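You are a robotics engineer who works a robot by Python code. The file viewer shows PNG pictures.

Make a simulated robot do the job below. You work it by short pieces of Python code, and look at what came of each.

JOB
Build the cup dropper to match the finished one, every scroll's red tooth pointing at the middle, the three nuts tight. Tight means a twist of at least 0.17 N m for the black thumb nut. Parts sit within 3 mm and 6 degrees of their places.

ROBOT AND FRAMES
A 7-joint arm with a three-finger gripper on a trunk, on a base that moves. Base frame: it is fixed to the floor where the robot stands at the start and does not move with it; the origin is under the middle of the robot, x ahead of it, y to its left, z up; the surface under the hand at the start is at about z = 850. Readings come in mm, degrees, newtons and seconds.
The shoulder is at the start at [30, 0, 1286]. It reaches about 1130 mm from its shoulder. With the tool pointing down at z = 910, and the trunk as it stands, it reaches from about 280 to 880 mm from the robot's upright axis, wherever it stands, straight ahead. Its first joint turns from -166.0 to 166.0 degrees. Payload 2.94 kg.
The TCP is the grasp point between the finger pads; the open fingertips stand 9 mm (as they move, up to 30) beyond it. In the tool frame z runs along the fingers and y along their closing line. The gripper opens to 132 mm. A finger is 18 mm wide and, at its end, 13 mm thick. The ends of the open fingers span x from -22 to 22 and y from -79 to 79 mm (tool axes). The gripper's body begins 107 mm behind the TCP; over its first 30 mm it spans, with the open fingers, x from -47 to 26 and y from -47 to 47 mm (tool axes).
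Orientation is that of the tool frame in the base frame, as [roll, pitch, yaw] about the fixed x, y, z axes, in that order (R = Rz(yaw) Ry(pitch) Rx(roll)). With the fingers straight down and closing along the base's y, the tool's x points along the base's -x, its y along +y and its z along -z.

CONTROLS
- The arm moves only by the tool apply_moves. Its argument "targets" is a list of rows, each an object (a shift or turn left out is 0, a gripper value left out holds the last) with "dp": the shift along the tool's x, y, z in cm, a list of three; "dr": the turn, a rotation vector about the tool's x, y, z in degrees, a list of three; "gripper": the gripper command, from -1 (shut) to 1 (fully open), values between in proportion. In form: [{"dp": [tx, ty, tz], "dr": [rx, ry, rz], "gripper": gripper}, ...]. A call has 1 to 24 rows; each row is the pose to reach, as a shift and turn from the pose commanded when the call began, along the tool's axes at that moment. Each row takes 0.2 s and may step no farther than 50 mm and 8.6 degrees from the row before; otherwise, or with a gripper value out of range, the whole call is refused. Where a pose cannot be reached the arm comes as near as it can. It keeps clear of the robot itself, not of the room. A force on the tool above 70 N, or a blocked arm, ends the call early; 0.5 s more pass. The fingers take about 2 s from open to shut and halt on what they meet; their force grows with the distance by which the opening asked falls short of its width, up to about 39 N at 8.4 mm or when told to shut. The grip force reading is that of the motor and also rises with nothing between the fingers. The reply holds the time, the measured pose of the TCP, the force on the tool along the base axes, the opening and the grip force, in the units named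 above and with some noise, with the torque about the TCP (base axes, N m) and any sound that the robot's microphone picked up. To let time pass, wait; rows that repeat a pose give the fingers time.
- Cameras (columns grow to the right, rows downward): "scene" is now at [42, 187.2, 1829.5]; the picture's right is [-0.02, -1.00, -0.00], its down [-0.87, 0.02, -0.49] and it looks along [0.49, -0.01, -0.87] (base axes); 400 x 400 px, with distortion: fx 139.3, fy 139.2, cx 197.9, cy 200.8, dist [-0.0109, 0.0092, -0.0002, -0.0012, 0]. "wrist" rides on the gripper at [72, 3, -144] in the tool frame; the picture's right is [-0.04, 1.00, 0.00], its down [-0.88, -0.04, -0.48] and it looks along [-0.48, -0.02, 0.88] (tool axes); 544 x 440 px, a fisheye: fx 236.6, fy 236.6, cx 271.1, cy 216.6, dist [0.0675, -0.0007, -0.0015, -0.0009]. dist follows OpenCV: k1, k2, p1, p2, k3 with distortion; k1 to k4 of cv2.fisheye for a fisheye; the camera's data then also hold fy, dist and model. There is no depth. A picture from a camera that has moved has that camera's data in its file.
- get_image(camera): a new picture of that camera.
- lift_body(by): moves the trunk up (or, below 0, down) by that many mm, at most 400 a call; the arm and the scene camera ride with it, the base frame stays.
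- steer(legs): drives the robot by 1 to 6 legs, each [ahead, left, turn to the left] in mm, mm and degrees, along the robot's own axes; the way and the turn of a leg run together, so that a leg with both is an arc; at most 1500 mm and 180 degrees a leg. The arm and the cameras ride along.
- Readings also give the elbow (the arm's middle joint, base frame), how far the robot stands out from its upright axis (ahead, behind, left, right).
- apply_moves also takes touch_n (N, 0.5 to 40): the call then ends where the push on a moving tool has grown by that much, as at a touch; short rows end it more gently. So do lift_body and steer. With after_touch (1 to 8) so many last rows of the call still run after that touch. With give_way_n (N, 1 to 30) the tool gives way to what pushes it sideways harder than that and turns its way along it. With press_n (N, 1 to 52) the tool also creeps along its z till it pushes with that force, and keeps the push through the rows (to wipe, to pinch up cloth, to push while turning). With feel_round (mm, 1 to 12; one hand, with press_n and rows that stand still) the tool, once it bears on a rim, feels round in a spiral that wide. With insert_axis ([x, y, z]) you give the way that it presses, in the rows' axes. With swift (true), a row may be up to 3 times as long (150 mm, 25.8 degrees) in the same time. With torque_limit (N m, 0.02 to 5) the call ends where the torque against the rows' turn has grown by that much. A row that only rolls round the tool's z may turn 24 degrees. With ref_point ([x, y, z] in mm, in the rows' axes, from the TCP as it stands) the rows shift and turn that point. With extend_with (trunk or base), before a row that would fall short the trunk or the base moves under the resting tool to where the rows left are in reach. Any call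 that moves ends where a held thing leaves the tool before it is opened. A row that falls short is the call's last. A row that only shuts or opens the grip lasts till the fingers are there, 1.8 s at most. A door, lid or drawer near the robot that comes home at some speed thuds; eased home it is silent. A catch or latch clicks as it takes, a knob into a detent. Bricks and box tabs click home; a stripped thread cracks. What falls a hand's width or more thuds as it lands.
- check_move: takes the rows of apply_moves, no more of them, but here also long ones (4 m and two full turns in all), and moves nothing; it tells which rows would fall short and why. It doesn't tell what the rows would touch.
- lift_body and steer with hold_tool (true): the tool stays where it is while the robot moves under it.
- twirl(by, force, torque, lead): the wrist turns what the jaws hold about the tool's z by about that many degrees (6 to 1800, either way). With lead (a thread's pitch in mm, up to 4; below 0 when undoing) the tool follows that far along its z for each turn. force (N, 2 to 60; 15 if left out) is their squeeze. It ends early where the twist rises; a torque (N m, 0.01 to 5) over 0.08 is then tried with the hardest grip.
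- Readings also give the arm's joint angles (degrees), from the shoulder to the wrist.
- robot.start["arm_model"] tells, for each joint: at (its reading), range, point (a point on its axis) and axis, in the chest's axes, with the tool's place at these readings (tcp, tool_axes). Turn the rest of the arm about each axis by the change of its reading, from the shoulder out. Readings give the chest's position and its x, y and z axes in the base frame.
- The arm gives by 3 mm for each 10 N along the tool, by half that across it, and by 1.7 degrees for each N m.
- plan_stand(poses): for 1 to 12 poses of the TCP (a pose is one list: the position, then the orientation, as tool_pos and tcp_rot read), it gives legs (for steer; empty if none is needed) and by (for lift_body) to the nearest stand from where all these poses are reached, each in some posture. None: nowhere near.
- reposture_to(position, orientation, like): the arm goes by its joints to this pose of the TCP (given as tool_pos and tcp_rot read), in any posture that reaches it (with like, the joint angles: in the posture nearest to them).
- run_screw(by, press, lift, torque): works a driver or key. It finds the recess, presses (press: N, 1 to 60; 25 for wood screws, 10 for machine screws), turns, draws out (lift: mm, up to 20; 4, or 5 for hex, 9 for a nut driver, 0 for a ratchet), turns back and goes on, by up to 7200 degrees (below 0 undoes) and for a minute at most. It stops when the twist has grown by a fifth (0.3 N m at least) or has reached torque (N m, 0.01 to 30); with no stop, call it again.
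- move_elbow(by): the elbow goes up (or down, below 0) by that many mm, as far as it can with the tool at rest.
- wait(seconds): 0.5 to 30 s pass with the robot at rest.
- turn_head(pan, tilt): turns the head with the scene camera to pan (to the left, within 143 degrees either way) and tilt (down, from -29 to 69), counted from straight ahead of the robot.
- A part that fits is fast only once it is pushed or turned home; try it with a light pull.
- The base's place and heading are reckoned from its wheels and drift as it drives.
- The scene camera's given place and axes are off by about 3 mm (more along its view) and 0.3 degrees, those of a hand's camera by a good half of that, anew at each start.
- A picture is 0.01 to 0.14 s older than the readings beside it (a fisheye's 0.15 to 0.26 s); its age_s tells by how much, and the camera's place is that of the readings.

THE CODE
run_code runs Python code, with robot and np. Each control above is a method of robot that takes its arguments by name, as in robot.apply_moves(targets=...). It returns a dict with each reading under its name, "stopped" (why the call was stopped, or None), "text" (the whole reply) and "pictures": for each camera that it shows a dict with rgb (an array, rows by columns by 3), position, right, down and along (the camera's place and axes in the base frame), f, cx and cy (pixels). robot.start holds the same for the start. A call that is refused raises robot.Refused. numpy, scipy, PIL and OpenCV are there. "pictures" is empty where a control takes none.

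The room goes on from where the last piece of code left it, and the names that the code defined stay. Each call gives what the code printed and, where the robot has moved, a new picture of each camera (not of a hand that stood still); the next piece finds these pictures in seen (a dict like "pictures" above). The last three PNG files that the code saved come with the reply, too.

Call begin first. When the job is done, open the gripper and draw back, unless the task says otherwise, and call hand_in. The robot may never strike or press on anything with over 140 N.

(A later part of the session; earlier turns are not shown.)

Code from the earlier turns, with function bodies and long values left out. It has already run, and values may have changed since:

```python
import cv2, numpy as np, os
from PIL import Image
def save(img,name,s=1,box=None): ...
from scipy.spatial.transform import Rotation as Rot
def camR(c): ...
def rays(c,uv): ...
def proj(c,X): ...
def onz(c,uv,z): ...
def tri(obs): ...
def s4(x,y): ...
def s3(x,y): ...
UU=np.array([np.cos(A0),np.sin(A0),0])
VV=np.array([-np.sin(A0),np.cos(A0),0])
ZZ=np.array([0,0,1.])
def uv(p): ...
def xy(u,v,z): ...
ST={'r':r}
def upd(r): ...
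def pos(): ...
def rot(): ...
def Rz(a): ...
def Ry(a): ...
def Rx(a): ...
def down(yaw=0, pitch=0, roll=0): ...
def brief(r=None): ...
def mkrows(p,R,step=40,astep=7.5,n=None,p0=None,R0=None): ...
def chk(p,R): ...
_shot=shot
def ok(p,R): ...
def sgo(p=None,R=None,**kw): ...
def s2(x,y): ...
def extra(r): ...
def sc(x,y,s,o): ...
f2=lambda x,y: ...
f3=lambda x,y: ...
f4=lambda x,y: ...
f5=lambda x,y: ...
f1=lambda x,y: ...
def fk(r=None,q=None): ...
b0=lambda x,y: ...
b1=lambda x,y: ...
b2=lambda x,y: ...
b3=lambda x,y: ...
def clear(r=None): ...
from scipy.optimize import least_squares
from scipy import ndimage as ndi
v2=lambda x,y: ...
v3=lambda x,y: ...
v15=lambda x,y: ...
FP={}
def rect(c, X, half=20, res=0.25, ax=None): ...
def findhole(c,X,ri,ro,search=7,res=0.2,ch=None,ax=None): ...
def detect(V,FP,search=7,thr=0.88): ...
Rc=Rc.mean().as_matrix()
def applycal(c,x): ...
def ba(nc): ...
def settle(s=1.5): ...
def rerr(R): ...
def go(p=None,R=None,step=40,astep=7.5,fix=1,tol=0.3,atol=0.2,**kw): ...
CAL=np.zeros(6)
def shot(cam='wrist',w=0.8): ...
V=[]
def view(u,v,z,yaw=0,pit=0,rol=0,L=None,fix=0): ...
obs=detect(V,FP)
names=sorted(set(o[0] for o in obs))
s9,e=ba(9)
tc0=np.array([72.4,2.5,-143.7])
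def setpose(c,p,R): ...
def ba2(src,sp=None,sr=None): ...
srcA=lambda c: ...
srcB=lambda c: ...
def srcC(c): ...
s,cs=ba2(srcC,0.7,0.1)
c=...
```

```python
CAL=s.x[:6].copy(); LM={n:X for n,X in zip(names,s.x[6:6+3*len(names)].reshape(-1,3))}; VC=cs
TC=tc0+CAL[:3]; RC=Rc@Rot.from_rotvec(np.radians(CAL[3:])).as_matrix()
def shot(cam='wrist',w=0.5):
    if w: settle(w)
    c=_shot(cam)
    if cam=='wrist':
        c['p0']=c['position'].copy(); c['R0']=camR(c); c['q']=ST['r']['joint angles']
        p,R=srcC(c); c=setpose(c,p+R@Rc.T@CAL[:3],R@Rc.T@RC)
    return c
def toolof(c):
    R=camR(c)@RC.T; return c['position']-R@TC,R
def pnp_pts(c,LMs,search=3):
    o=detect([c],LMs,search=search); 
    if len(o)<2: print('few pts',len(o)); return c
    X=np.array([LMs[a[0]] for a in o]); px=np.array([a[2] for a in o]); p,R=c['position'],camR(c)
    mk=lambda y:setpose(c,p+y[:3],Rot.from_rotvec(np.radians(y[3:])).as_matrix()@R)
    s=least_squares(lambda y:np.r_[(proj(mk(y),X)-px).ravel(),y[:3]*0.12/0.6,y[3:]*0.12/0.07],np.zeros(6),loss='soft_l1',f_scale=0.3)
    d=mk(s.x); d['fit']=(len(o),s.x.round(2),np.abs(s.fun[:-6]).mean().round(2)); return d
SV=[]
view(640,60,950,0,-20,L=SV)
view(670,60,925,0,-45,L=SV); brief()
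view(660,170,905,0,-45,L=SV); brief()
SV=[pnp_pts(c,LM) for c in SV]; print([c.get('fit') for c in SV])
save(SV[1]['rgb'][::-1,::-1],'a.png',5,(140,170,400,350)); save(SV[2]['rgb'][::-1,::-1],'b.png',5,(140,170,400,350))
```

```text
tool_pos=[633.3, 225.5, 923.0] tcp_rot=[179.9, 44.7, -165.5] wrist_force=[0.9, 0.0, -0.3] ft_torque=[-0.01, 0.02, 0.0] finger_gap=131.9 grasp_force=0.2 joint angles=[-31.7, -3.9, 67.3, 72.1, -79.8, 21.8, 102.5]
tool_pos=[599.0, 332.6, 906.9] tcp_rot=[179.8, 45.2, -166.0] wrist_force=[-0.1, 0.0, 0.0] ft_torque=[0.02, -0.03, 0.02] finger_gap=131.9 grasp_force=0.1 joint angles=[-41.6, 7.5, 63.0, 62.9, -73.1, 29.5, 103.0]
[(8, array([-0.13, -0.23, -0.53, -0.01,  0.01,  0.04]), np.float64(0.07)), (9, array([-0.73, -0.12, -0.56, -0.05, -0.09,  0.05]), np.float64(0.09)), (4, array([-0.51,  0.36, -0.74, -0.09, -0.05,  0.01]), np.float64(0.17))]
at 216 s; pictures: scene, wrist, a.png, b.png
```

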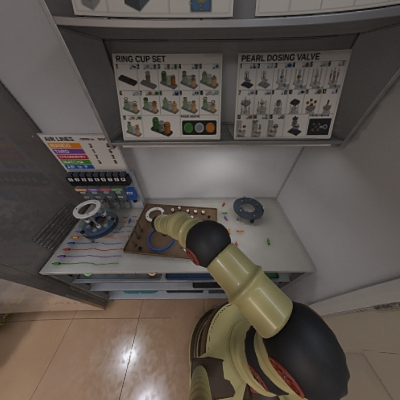

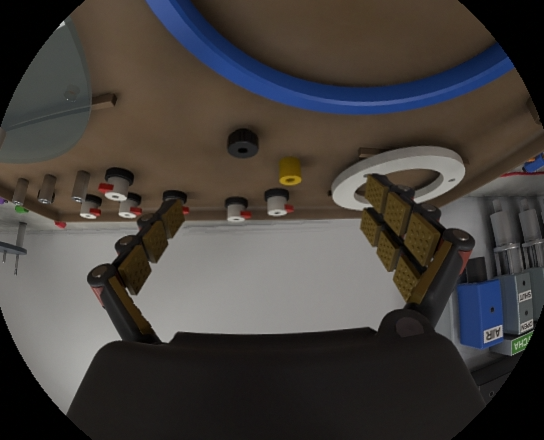

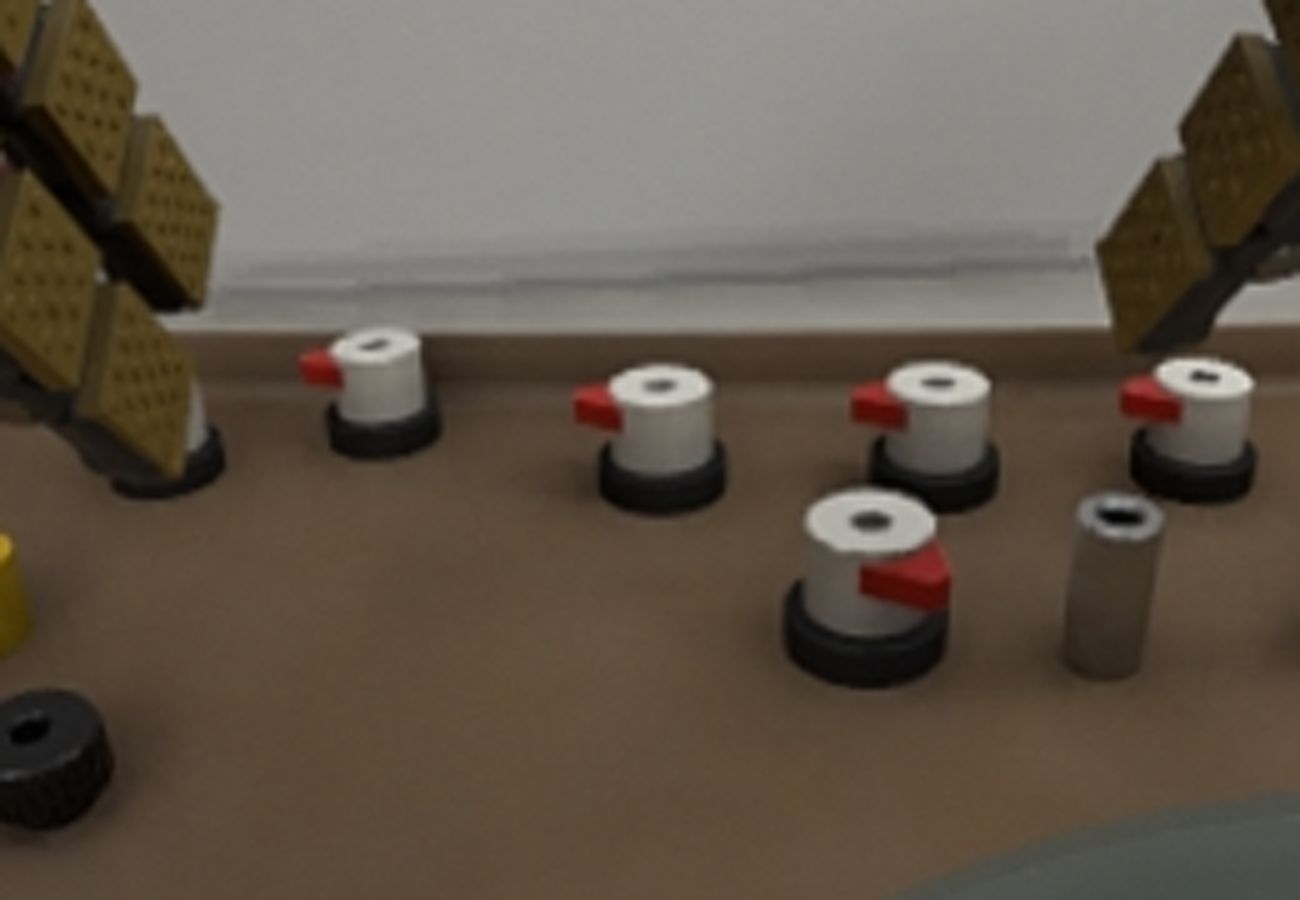

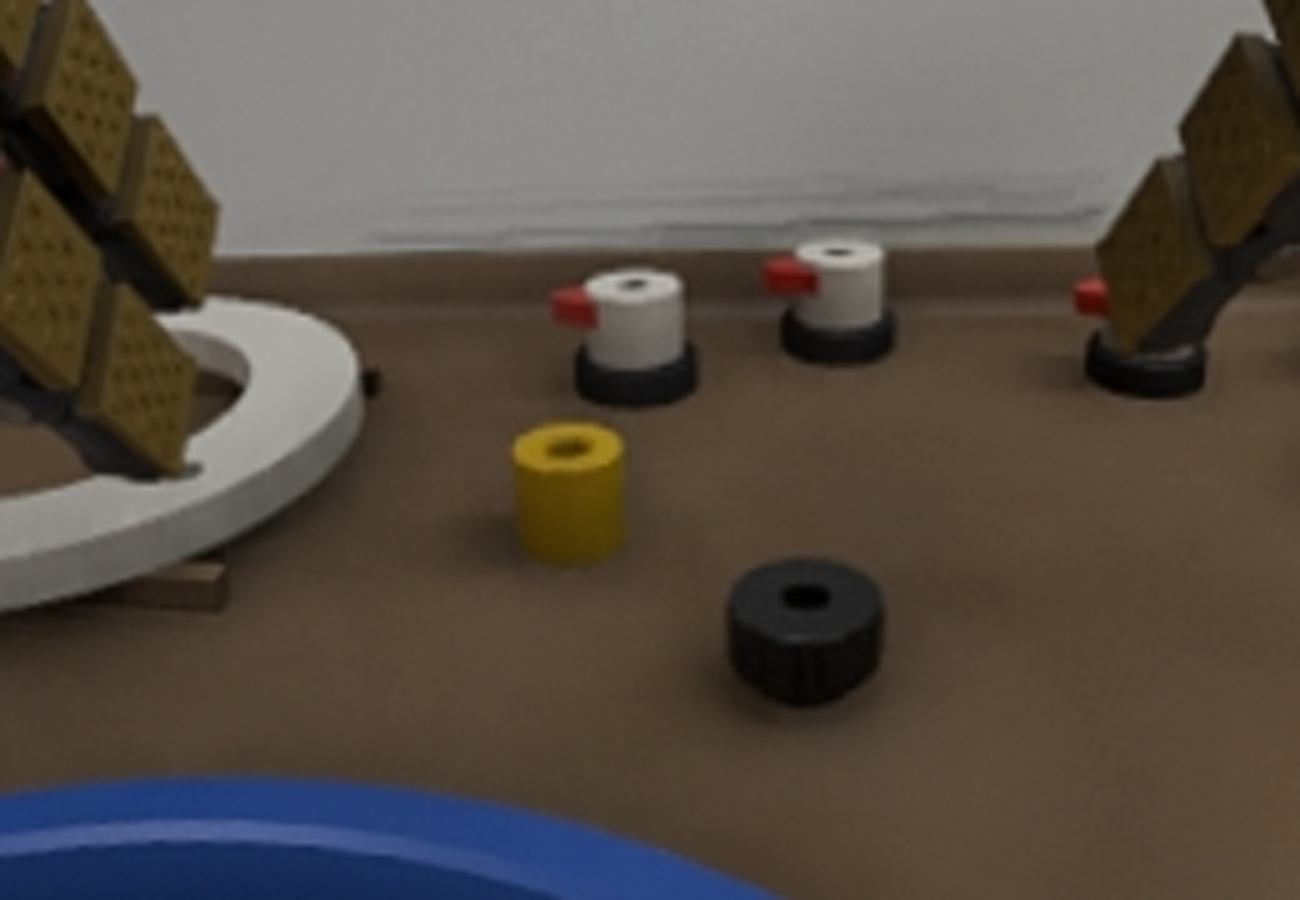

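```python
sgo(xy(620,120,990),down(14.5),fix=0)
def circ(C,r,n=120,a0=0,a1=360,ax=None):
    a=np.radians(np.linspace(a0,a1,n,endpoint=False)); e1,e2=(UU,VV) if ax is None else ax
    N=np.cos(a)[:,None]*e1+np.sin(a)[:,None]*e2
    return np.asarray(C)+r*N,N
def overlay(c,pts,name,s=4,box=None,cols=None,flip=False,gain=1.0):
    img=np.clip(c['rgb']*gain,0,255).astype(np.uint8); x0,y0=0,0
    if box is not None: x0,y0,x1,y1=box; img=img[y0:y1,x0:x1]
    im=cv2.resize(img,None,fx=s,fy=s,interpolation=cv2.INTER_CUBIC)
    for k,P_ in enumerate(pts):
        P_=np.asarray(P_,float); P_=P_.reshape(-1,P_.shape[-1])
        q=proj(c,P_) if P_.shape[1]==3 else P_
        col=(cols or [(255,0,0),(0,255,0),(255,255,0),(0,255,255),(255,0,255)])[k%(len(cols) if cols else 5)]
        for x,y in q: cv2.circle(im,(int(round(((x-x0+.5)*s-.5)*16)),int(round(((y-y0+.5)*s-.5)*16))),16,col,-1,cv2.LINE_AA,4)
    if flip: im=im[::-1,::-1]
    if name: Image.fromarray(im).save(name)
    return im
ringC=onz(VC[15],(359,79),866)[0]; print(uv(ringC))
save(SV[2]['rgb'][::-1,::-1],'a.png',6,(90,300,290,440))
save(VC[4]['rgb'],'b.png',5,(150,0,420,170))
save(rect(VC[15],ringC,100,0.2),'c.png')
```

```text
[525.93 214.03 866.  ]
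at 219 s; pictures: scene, wrist, a.png, b.png, c.png
```

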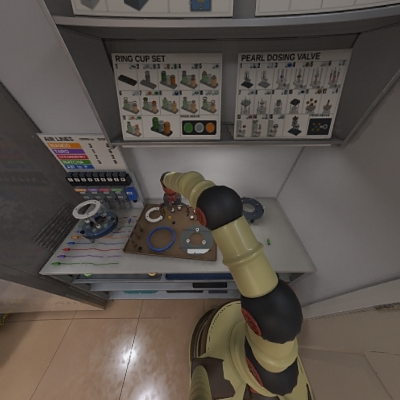

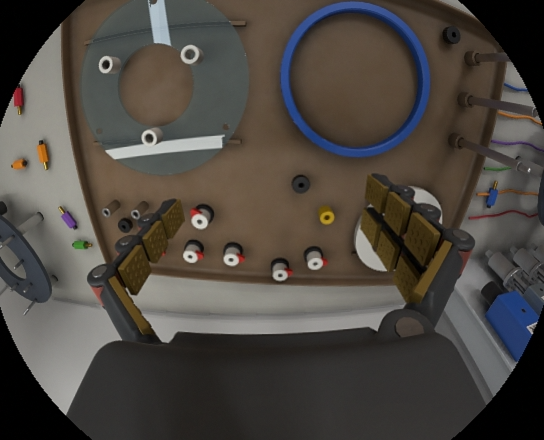

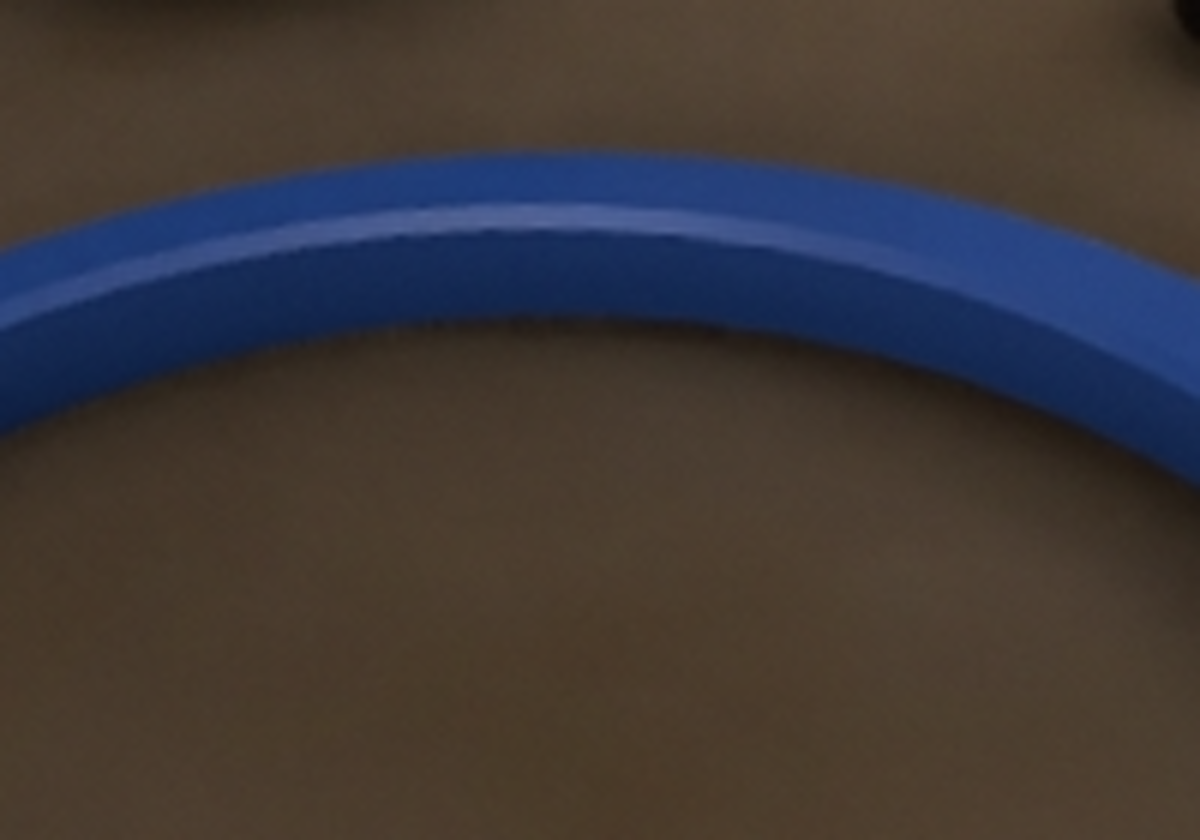

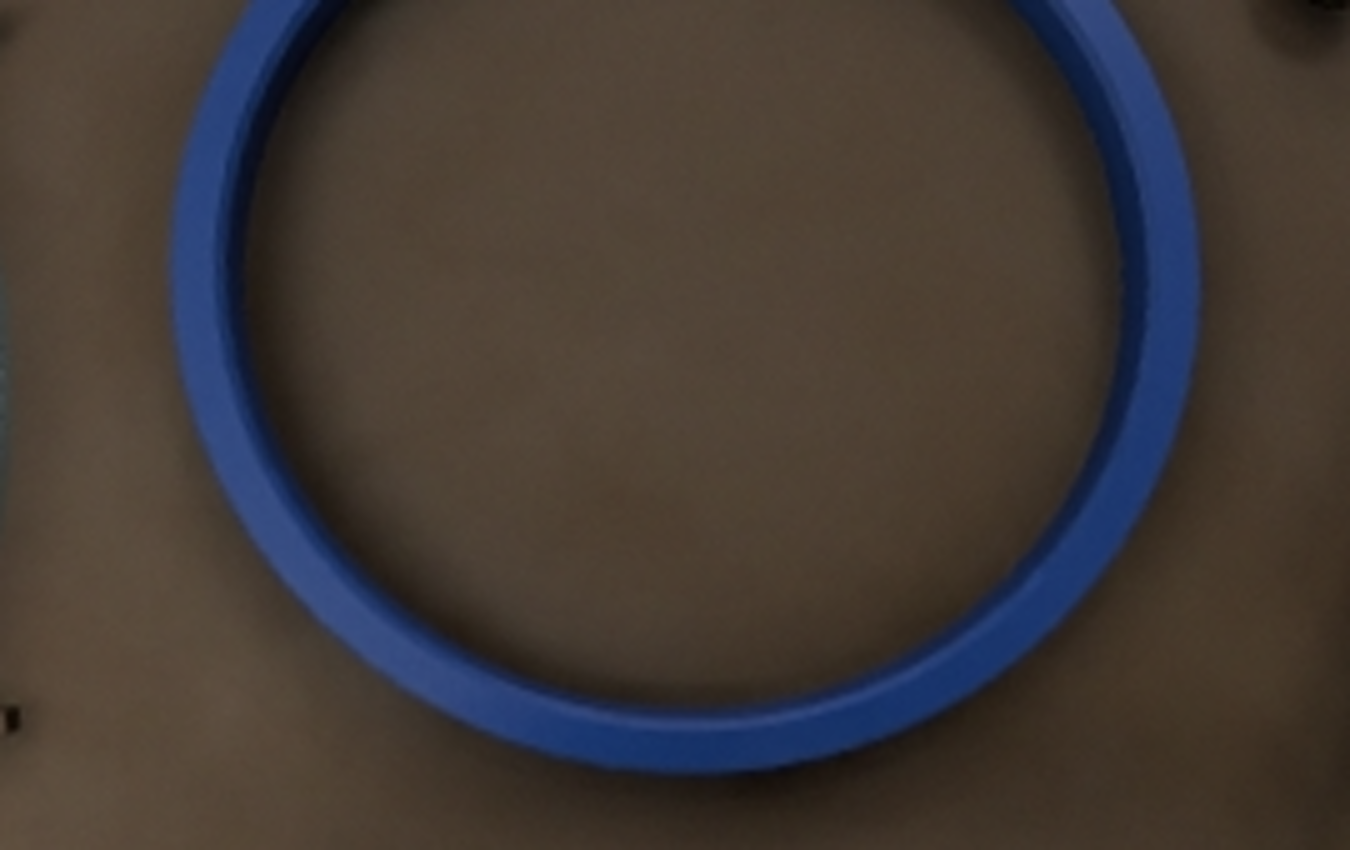

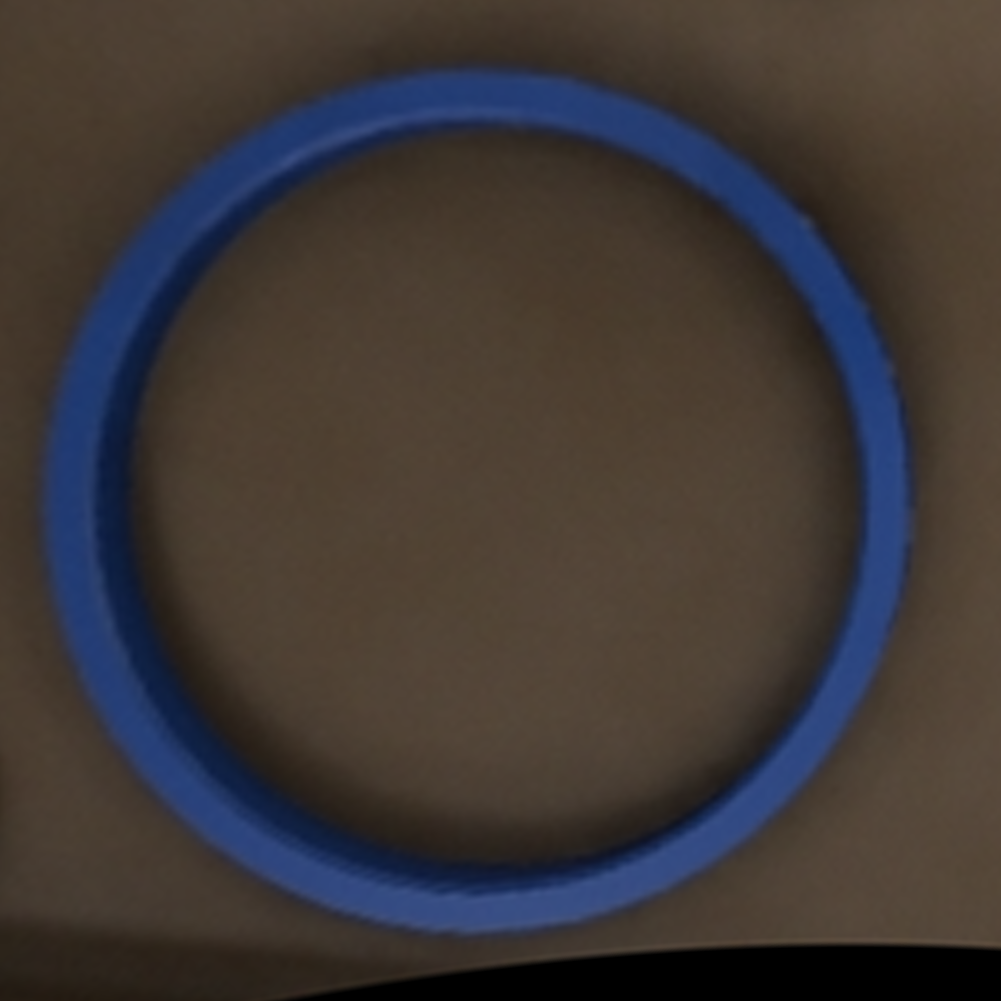

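```python
def chan(c,kind):
    im=c['rgb'].astype(np.float32)
    if kind=='blue': return im[...,2]-im[...,0]
    if kind=='gray': return im.mean(2)
    if kind=='min': return im.min(2)
    if kind=='R': return im[...,0]
    if kind=='RB': return im[...,0]-im[...,2]
    if kind=='RG': return im[...,0]-im[...,1]
def edges(c,P_,N,kind='gray',pol=1,w=3.0,thr=4,mask=None,img=None):
    # pol=+1: value rises along N.  returns idx, edge px, px normals
    g=chan(c,kind) if img is None else img
    q=proj(c,P_); T=np.cross(ZZ,N) if np.abs(N[:,2]).max()<0.5 else None
    t=proj(c,P_+0.3*T)-q; t/=np.linalg.norm(t,axis=1)[:,None]+1e-9
    n=np.c_[t[:,1],-t[:,0]]; d=proj(c,P_+0.3*N)-q; n*=np.sign((n*d).sum(1))[:,None]
    ss=np.arange(-w-1,w+1.01,0.2); prof=0
    for o in (-0.7,0,0.7):
        S=q[:,None]+ss[None,:,None]*n[:,None]+o*t[:,None]
        prof=prof+ndi.map_coordinates(g,[S[...,1],S[...,0]],order=3,mode='nearest')/3
    gr=ndi.gaussian_filter1d(prof,2.0,axis=1,order=1)/0.2
    gr=gr*pol if pol else np.abs(gr)
    k=gr[:,5:-5].argmax(1)+5; ii=np.arange(len(q)); a,b,cc=gr[ii,k-1],gr[ii,k],gr[ii,k+1]
    off=ss[k]+0.2*0.5*(a-cc)/np.minimum(a-2*b+cc,-1e-6)
    good=(b>thr)&(k>5)&(k<len(ss)-6)&(q[:,0]>4)&(q[:,0]<539)&(q[:,1]>4)&(q[:,1]<326)&(np.hypot(q[:,0]-271,q[:,1]-217)<268)
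    if mask is not None:
        qi=np.clip(np.round(q).astype(int),0,[543,439]); good&=~mask[qi[:,1],qi[:,0]]
    return ii[good],(q+off[:,None]*n)[good],n[good]
def fmask(c,dil=5):
    im=c['rgb'].astype(np.float32); R,G,B_=im[...,0],im[...,1],im[...,2]
    m=(B_<0.5*R)&(G>0.62*R)&(R>25)&(R<125); m[:165]=False
    m=ndi.binary_opening(m,iterations=2); m=ndi.binary_closing(m,iterations=3)
    return ndi.binary_dilation(m,iterations=dil)
def facing(c,P_,N): # >0 where wall with outward normal N faces the camera
    d=c['position']-P_; return (d*N).sum(1)/np.linalg.norm(d,axis=1)
def fitcirc(cams,C,r,kind,pol,sel=None,ws=(5,2.5,1.5),fixz=False,fixr=False,thr=4,n=120):
    C=np.array(C,float); masks=[fmask(c,10) for c in cams]; ims=[chan(c,kind) for c in cams]
    for w in ws:
        D=[]
        for c,m,im in zip(cams,masks,ims):
            P_,N=circ(C,r,n); i,q,nn=edges(c,P_,N,kind,pol,w,thr,m,im)
            if sel is not None: k=sel(facing(c,P_[i],N[i])); i,q,nn=i[k],q[k],nn[k]
            if len(i): D.append((c,N[i],q,nn))
        def res(x):
            return np.r_[np.concatenate([((proj(c,x[:3]+x[3]*N)-q)*nn).sum(1) for c,N,q,nn in D]),(x[2]-C[2])*(1e3 if fixz else 0),(x[3]-r)*(1e3 if fixr else 0)]
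        s=least_squares(res,np.r_[C,r],loss='cauchy',f_scale=0.25); C,r=s.x[:3],s.x[3]
    return C,r,np.median(np.abs(s.fun)).round(3),len(s.fun)
ALL=VC+SV
C0=ringC+3*UU*0+4*VV
def pr(n,f): print(n,uv(f[0]),round(f[1],2),f[2],f[3]); return f
RO=pr('ring outer top',fitcirc(ALL,C0,86,'blue',-1,lambda f:f<-0.02))
pr('ring outer bottom',fitcirc(ALL,RO[0]-[0,0,11],RO[1],'blue',-1,lambda f:f>0.1))
pr('ring inner (far wall bottom)',fitcirc(ALL,RO[0]-[0,0,11],74.5,'blue',1,lambda f:f<-0.1))
pr('ring inner (near top)',fitcirc(ALL,RO[0]-[0,0,2],74.5,'blue',1,lambda f:(f>0.05)&(f<0.6)))
for n in ['s0','s3','s5']:
    pr(n+' top',fitcirc(ALL,LM[n],9.6,'min',-1,lambda f:f<0,ws=(2,1.5),n=40))
    pr(n+' bore',fitcirc(ALL,LM[n],3.1,'min',1,None,ws=(1.5,1.2),n=20))
    pr(n+' tyre bottom',fitcirc(ALL,LM[n]-[0,0,22],12,'R',1,lambda f:f>0.2,ws=(3,2,1.5),n=40,thr=2))
pr('yel',fitcirc(ALL,LM['yel'],8,'RB',-1,lambda f:f<0,ws=(2,1.5),n=40))
pr('yel bot',fitcirc(ALL,LM['yel']-[0,0,16],8,'RB',-1,lambda f:f>0.2,ws=(3,2,1.5),n=40,thr=2))
pr('yel bore',fitcirc(ALL,LM['yel'],3.2,'R',1,None,ws=(1.5,1.2),n=20))
pr('t3',fitcirc(ALL,LM['t3'],6,'min',-1,lambda f:f<0,ws=(2,1.5),n=30))
pr('t3 bore',fitcirc(ALL,LM['t3'],3.3,'min',1,None,ws=(1.5,1.2),n=20))
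pr('k3',fitcirc(ALL,LM['k3'],9,'min',-1,lambda f:f<0,ws=(2,1.5),n=30))
pr('k3 bore',fitcirc(ALL,LM['k3'],5,'min',1,None,ws=(1.5,1.2),n=20))
```

```text
ring outer top [525.79 218.46 866.71] 86.15 0.11 1022
ring outer bottom [525.78 218.4  852.75] 85.68 0.14 378
ring inner (far wall bottom) [525.79 218.44 854.08] 77.23 0.149 923
ring inner (near top) [525.7  218.47 865.33] 76.85 0.109 492
s0 top [684.65  26.19 877.19] 10.42 0.084 378
s0 bore [684.66  26.14 877.07] 3.3 0.107 357
s0 tyre bottom [684.84  26.1  853.5 ] 13.76 0.091 235
s3 top [746.07  58.79 877.21] 10.44 0.076 358
s3 bore [746.15  58.72 877.02] 3.27 0.119 343
s3 tyre bottom [746.17  58.79 853.65] 13.74 0.115 253
s5 top [758.12 174.45 876.94] 10.49 0.072 282
s5 bore [758.12 174.38 876.86] 3.26 0.134 254
s5 tyre bottom [758.17 174.52 853.32] 13.71 0.091 204
yel [688.74 186.55 870.95] 9.08 0.098 140
yel bot [688.69 186.64 853.52] 8.76 0.098 42
yel bore [688.58 186.5  870.42] 3.47 0.098 86
t3 [673.39 -12.15 881.38] 6.63 0.118 254
t3 bore [673.24 -12.13 880.84] 3.59 0.268 341
k3 [574.74 -13.13 883.38] 9.35 0.088 269
k3 bore [574.78 -13.14 882.49] 5.2 0.113 342
at 219 s; pictures: none, as the robot has not moved
```

```python
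def gcmd(gap): return float(np.clip(gap/66-1,-1,1))
def grip(gap,n=1):
    r=upd(robot.apply_moves(targets=[{'gripper':gcmd(gap)}]*n)); e=extra(r)
    if e: print('  >',e)
    settle(0.7); return ST['r']['finger_gap'],ST['r']['grasp_force']
G={}
for g in [90,60,40,30,20,10,0]:
    print(g,grip(g)); G[g]=shot()
ims=[cv2.resize(G[g]['rgb'][110:340,150:400],None,fx=2,fy=2,interpolation=cv2.INTER_CUBIC) for g in [60,40,30,20,10,0]]
save(np.vstack([np.hstack(ims[:3]),np.hstack(ims[3:])]),'a.png')
Sg=shot('scene'); 
```

```text
> mean force: [-0.3, -0.16, 0.03]
90 (90.2, 0.1)
  > mean force: [-0.18, 0.13, 0.16]
60 (60.0, 0.0)
  > mean force: [-0.03, -0.18, 0.01]
40 (40.2, 0.2)
  > mean force: [-0.15, -0.2, -0.27]
30 (30.4, 0.1)
  > mean force: [-0.07, -0.03, 0.17]
20 (19.8, 0.0)
  > mean force: [-0.09, -0.07, -0.04]
10 (10.0, 0.0)
  > mean force: [0.3, 0.03, -0.2]
0 (0.0, 30.3)
at 235 s; pictures: scene, wrist, a.png
```

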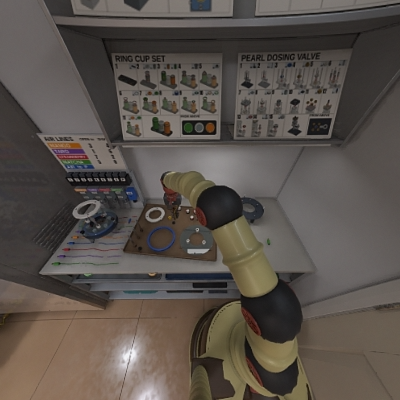

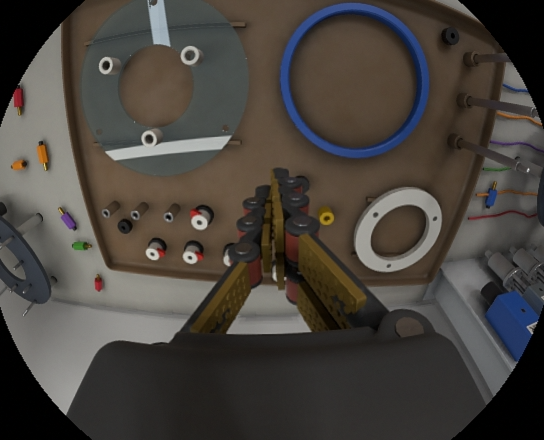

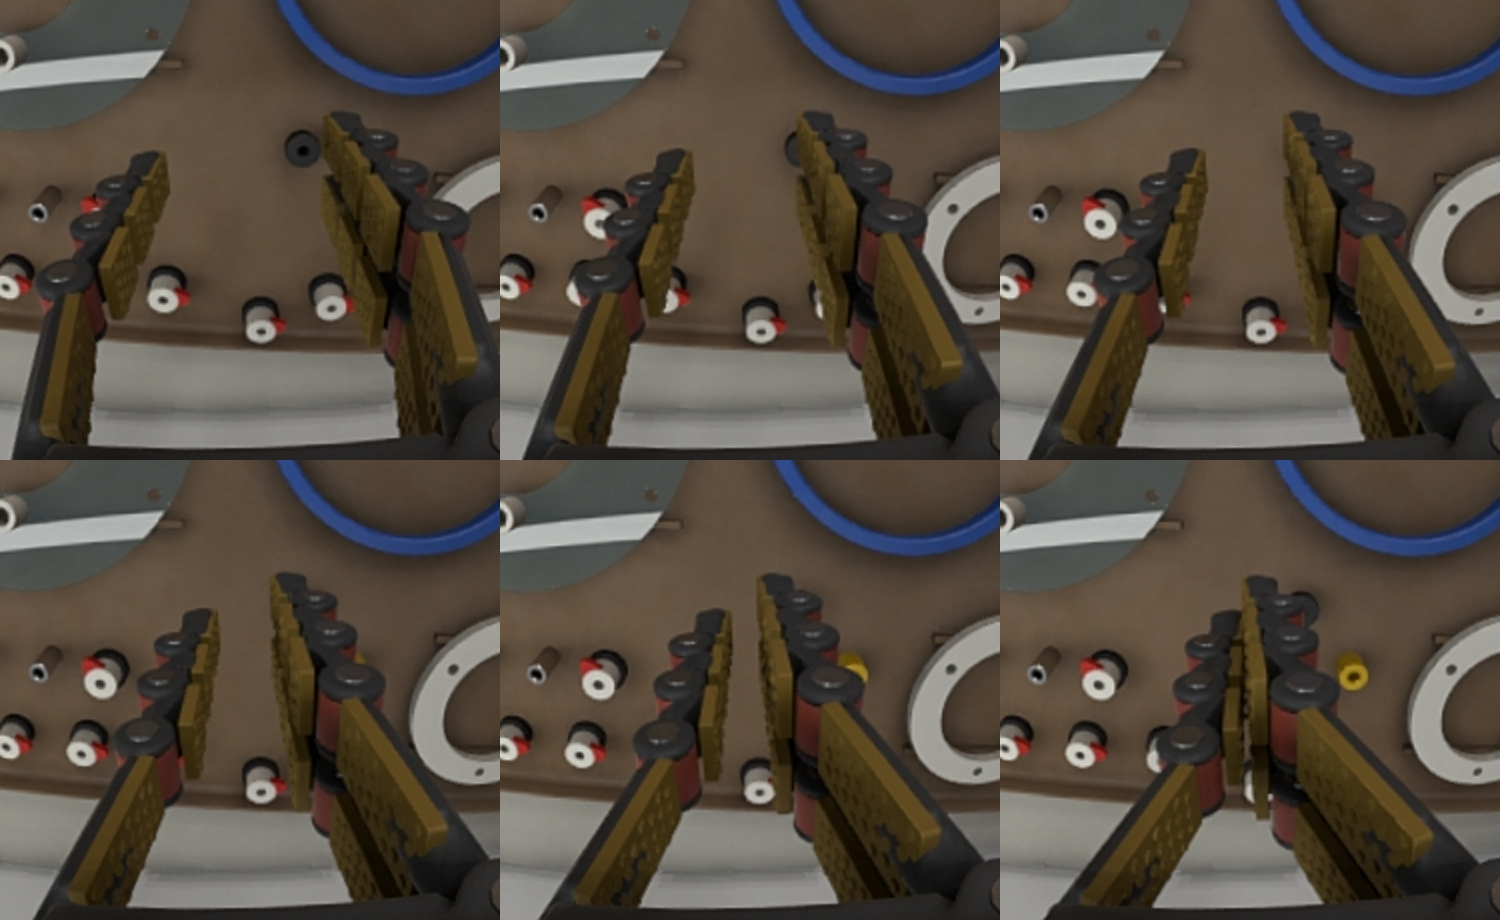

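```python
def extra(r):
    keys=('t:','tool_pos','tcp_rot','wrist_force','ft_torque','finger_gap','grasp_force','joint angles','elbow','trunk travel','robot x','stands out','chest','head pan','at ','joints allow','stops so far','mean force')
    return ' | '.join(l for l in r['text'].split('\n') if l.strip() and not l.startswith(keys))
def toolcam(c=None): # camera expressed in the tool frame
    d=dict(c or V[0]); return setpose(d,TC,RC)
for g,px in [(60,(150+326/2,110+114/2)),(40,(300,167)),(30,(150+286/2,110+116/2)),(20,(150+273/2,110+116/2)),(10,(150+259/2,110+116/2))]:
    d=rays(toolcam(),px)[0]; print(g,TC+d*(22-TC[0])/d[0])
def rel(d=(0,0,0),dR=None,step=10,astep=5,n=None,w=1.0,**kw):
    # small shift d (world) and turn dR (world rotvec, deg) from the commanded pose
    R=rot(); dp=R.T@np.asarray(d,float); dr=np.zeros(3) if dR is None else R.T@np.asarray(dR,float)
    if n is None: n=max(1,int(np.ceil(np.linalg.norm(dp)/step)),int(np.ceil(np.linalg.norm(dr)/astep)))
    r=upd(robot.apply_moves(targets=[{'dp':list(dp*(i+1)/n/10),'dr':list(dr*(i+1)/n)} for i in range(n)],**kw))
    e=extra(r)
    if e: print('  >',e)
    if w: settle(w)
    return r
def force(): return np.array(ST['r'].get('mean force',ST['r']['wrist_force']))
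grip(20)
sgo(xy(645,90,895),down(14.5))
c=pnp_pts(shot(),LM); print(c.get('fit'),uv(toolof(c)[0]))
r=rel([0,0,-20],step=1,touch_n=2); brief(r); brief(); print(force())
c=pnp_pts(shot(),LM); print(c.get('fit'),uv(toolof(c)[0]),force())
rel([0,0,10])
```

```text
60 [22.   30.77 25.01]
40 [22.   21.24 25.91]
30 [22.   15.9  23.95]
20 [22.   11.19 24.52]
10 [22.    6.11 25.19]
(8, array([-0.6 , -0.38,  0.13, -0.03, -0.01,  0.01]), np.float64(0.1)) [646.12  88.23 895.72]
  > stopped in row 18: the force on the tool changed by as much as was asked; the commanded pose now lies on the row's line, as far along as the tool got
tool_pos=[605.5, 246.2, 883.1] tcp_rot=[179.7, 0.1, -165.2] wrist_force=[0.4, -0.3, 0.3] ft_torque=[-0.01, 0.01, -0.02] finger_gap=20.0 grasp_force=0.0 joint angles=[-26.3, 29.6, 29.3, 67.7, 0.2, 52.8, 25.7] STOPPED:stopped in row 18: the force on the tool changed by as much as was asked; the commanded pose now lies on the row's line, as far along as the tool got
tool_pos=[605.5, 246.2, 883.1] tcp_rot=[179.7, 0.1, -165.2] wrist_force=[0.3, 0.4, -0.2] ft_torque=[-0.04, -0.02, 0.02] finger_gap=20.0 grasp_force=0.1 joint angles=[-26.3, 29.6, 29.3, 67.8, 0.2, 52.8, 25.7]
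[0.03 0.11 0.43]
(9, array([-0.32, -0.23,  0.26, -0.05,  0.  ,  0.02]), np.float64(0.11)) [647.58  86.77 882.97] [-0.36  0.19  0.4 ]
at 248 s; pictures: scene, wrist
```

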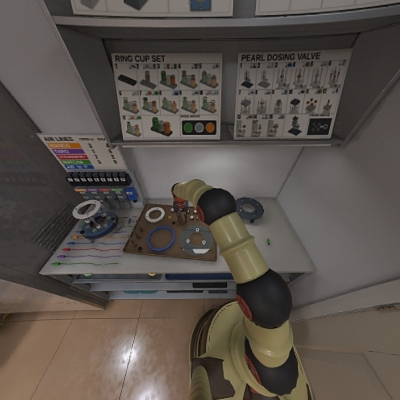

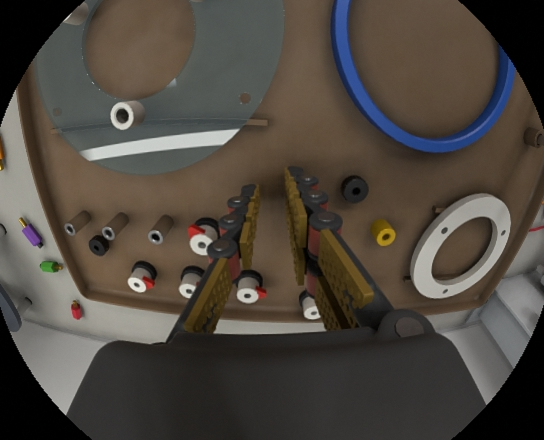

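```python
def loc():
    c=pnp_pts(shot(),LM); p,R=toolof(c); return p,R,c
def tiltof(R): 
    z=R[:,2]; return np.degrees([z@UU,z@VV]),np.degrees(np.arctan2(-R[:,0]@VV,-R[:,0]@UU))
p0,R0,c=loc(); print(uv(p0),tiltof(R0))
acc=np.zeros(3)
for d in [(0,0,10),(0,0,10),(0,0,-10),(0,0,-10),(0.5,0,0),(0.5,0,0),(0.5,0,0),(-0.5,0,0),(-0.5,0,0),(0,0.5,0),(0,0.5,0),(0,0.5,0),(0,-0.5,0),(0,-0.5,0),(0,0,-3),(0,0,3),(0,0,20),(0,0,-20)]:
    rel(xy(*d),step=3); acc+=d; p,R,c=loc(); print(d,uv(p-p0)-acc,tiltof(R)[0],round(tiltof(R)[1],2),uv(pos()-p),ST['r']['chest position'])
```

```text
[647.12  86.78 893.17] (array([0.08, 0.23]), np.float64(0.338360777743954))
(0, 0, 10) [ 0.85  1.12 -1.39] [0.1  0.25] 0.33 [ 0.11 -0.28  0.03] [58.7, -203.0, 1094.2]
(0, 0, 10) [ 0.35  1.09 -0.03] [0.05 0.24] 0.31 [-0.6  -0.14 -0.64] [58.7, -203.0, 1094.2]
(0, 0, -10) [0.56 0.91 0.28] [0.09 0.23] 0.32 [ 0.06  0.64 -0.85] [58.7, -203.0, 1094.2]
(0, 0, -10) [ 1.06  1.02 -0.41] [0.05 0.2 ] 0.31 [-1.73 -0.07  0.74] [58.7, -203.0, 1094.2]
(0.5, 0, 0) [ 0.69  1.01 -1.45] [0.05 0.18] 0.29 [-0.88  0.1  -0.32] [58.7, -203.0, 1094.2]
(0.5, 0, 0) [ 1.14 -0.14 -1.39] [0.07 0.25] 0.35 [-0.41  0.78  0.62] [58.8, -203.0, 1094.2]
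(0.5, 0, 0) [ 0.68 -0.16 -1.39] [0.06 0.24] 0.35 [-0.45  0.8   0.63] [58.8, -203.0, 1094.2]
(-0.5, 0, 0) [ 0.31  0.92 -1.4 ] [0.06 0.2 ] 0.31 [0.59 0.4  0.04] [58.7, -203.0, 1094.2]
(-0.5, 0, 0) [ 0.95  0.9  -0.43] [0.05 0.19] 0.3 [-0.85 -0.28  0.16] [58.7, -203.0, 1094.2]
(0, 0.5, 0) [ 1.04  1.35 -0.42] [0.07 0.21] 0.31 [ 0.03 -0.64 -0.44] [58.7, -203.0, 1094.2]
(0, 0.5, 0) [ 1.05  0.84 -0.43] [0.07 0.21] 0.31 [ 0.04 -0.54 -0.33] [58.7, -203.0, 1094.2]
(0, 0.5, 0) [ 1.08  1.34 -0.39] [0.09 0.21] 0.31 [ 0.22  0.47 -0.78] [58.7, -203.0, 1094.2]
(0, -0.5, 0) [ 1.24  0.82 -0.37] [0.05 0.21] 0.29 [-0.06  0.59  0.01] [58.7, -203.0, 1094.2]
(0, -0.5, 0) [ 1.22  1.26 -1.4 ] [0.11 0.2 ] 0.32 [ 0.72 -0.37 -1.07] [58.8, -203.0, 1094.2]
(0, 0, -3) [ 1.32  1.29 -0.61] [0.06 0.21] 0.33 [-0.06  0.19 -0.56] [58.8, -203.0, 1094.2]
(0, 0, 3) [ 1.52  1.26 -0.69] [0.08 0.18] 0.3 [-0.21  0.41  0.13] [58.8, -203.0, 1094.2]
(0, 0, 20) [1.21 1.19 1.06] [0.03 0.22] 0.28 [-0.28  0.99  0.08] [58.7, -203.0, 1094.2]
(0, 0, -20) [ 0.28  0.94 -1.78] [0.04 0.19] 0.3 [-0.21 -0.5   0.21] [58.7, -203.0, 1094.2]
at 289 s; pictures: scene, wrist
```

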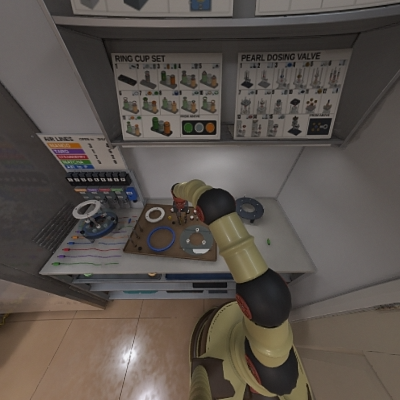

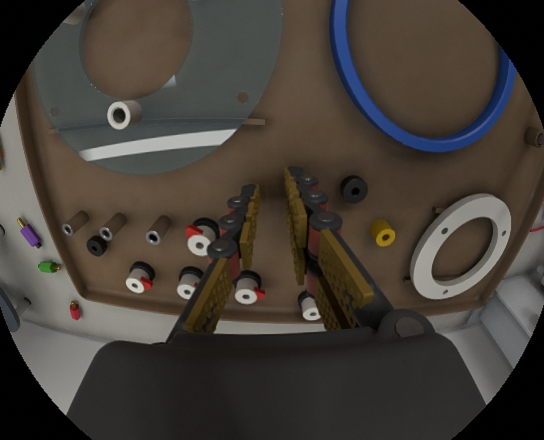

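```python
sgo(xy(640,80,1000),down(14.5),fix=0); grip(132)
BV=[]
sgo(xy(620,-200,1000),down(14.5),fix=0)
for a in [(670,-378,990,0),(740,-378,990,0),(730,-330,990,50),(740,-400,990,100),(740,-420,990,-40),(740,-360,990,-100),(700,-378,1000,0,20)]:
    view(*a,L=BV); print(clear(),ST['r']['joint angles'])
view(620,-378,985,0,-30,L=BV); view(600,-378,950,0,-48,L=BV); brief()
save(BV[1]['rgb'],'a.png',4,(120,30,420,290)); save(BV[-1]['rgb'][::-1,::-1],'b.png',5,(140,150,400,310))
```

```text
96 [13.8, 20.8, 26.3, 72.3, 0.6, 60.0, -14.8]
73 [12.6, 32.6, 20.7, 59.4, 0.0, 66.9, -12.7]
73 [9.1, 29.0, 22.3, 63.4, -0.4, 65.0, -59.1]
70 [14.7, 33.4, 19.9, 58.6, 0.4, 67.8, -115.1]
73 [15.8, 34.7, 19.2, 57.8, 0.1, 68.2, 23.7]
71 [11.1, 32.2, 20.5, 60.6, -0.3, 66.0, 89.0]
75 [11.8, 43.9, 13.4, 50.5, -3.9, 91.8, -11.4]
tool_pos=[673.9, -216.0, 949.4] tcp_rot=[179.7, 48.1, -165.7] wrist_force=[-0.1, -0.3, 0.2] ft_torque=[-0.01, -0.04, -0.01] finger_gap=131.8 grasp_force=0.0 joint angles=[23.8, -35.5, 84.0, 83.6, 83.1, 18.1, -99.2]
at 335 s; pictures: scene, wrist, a.png, b.png
```

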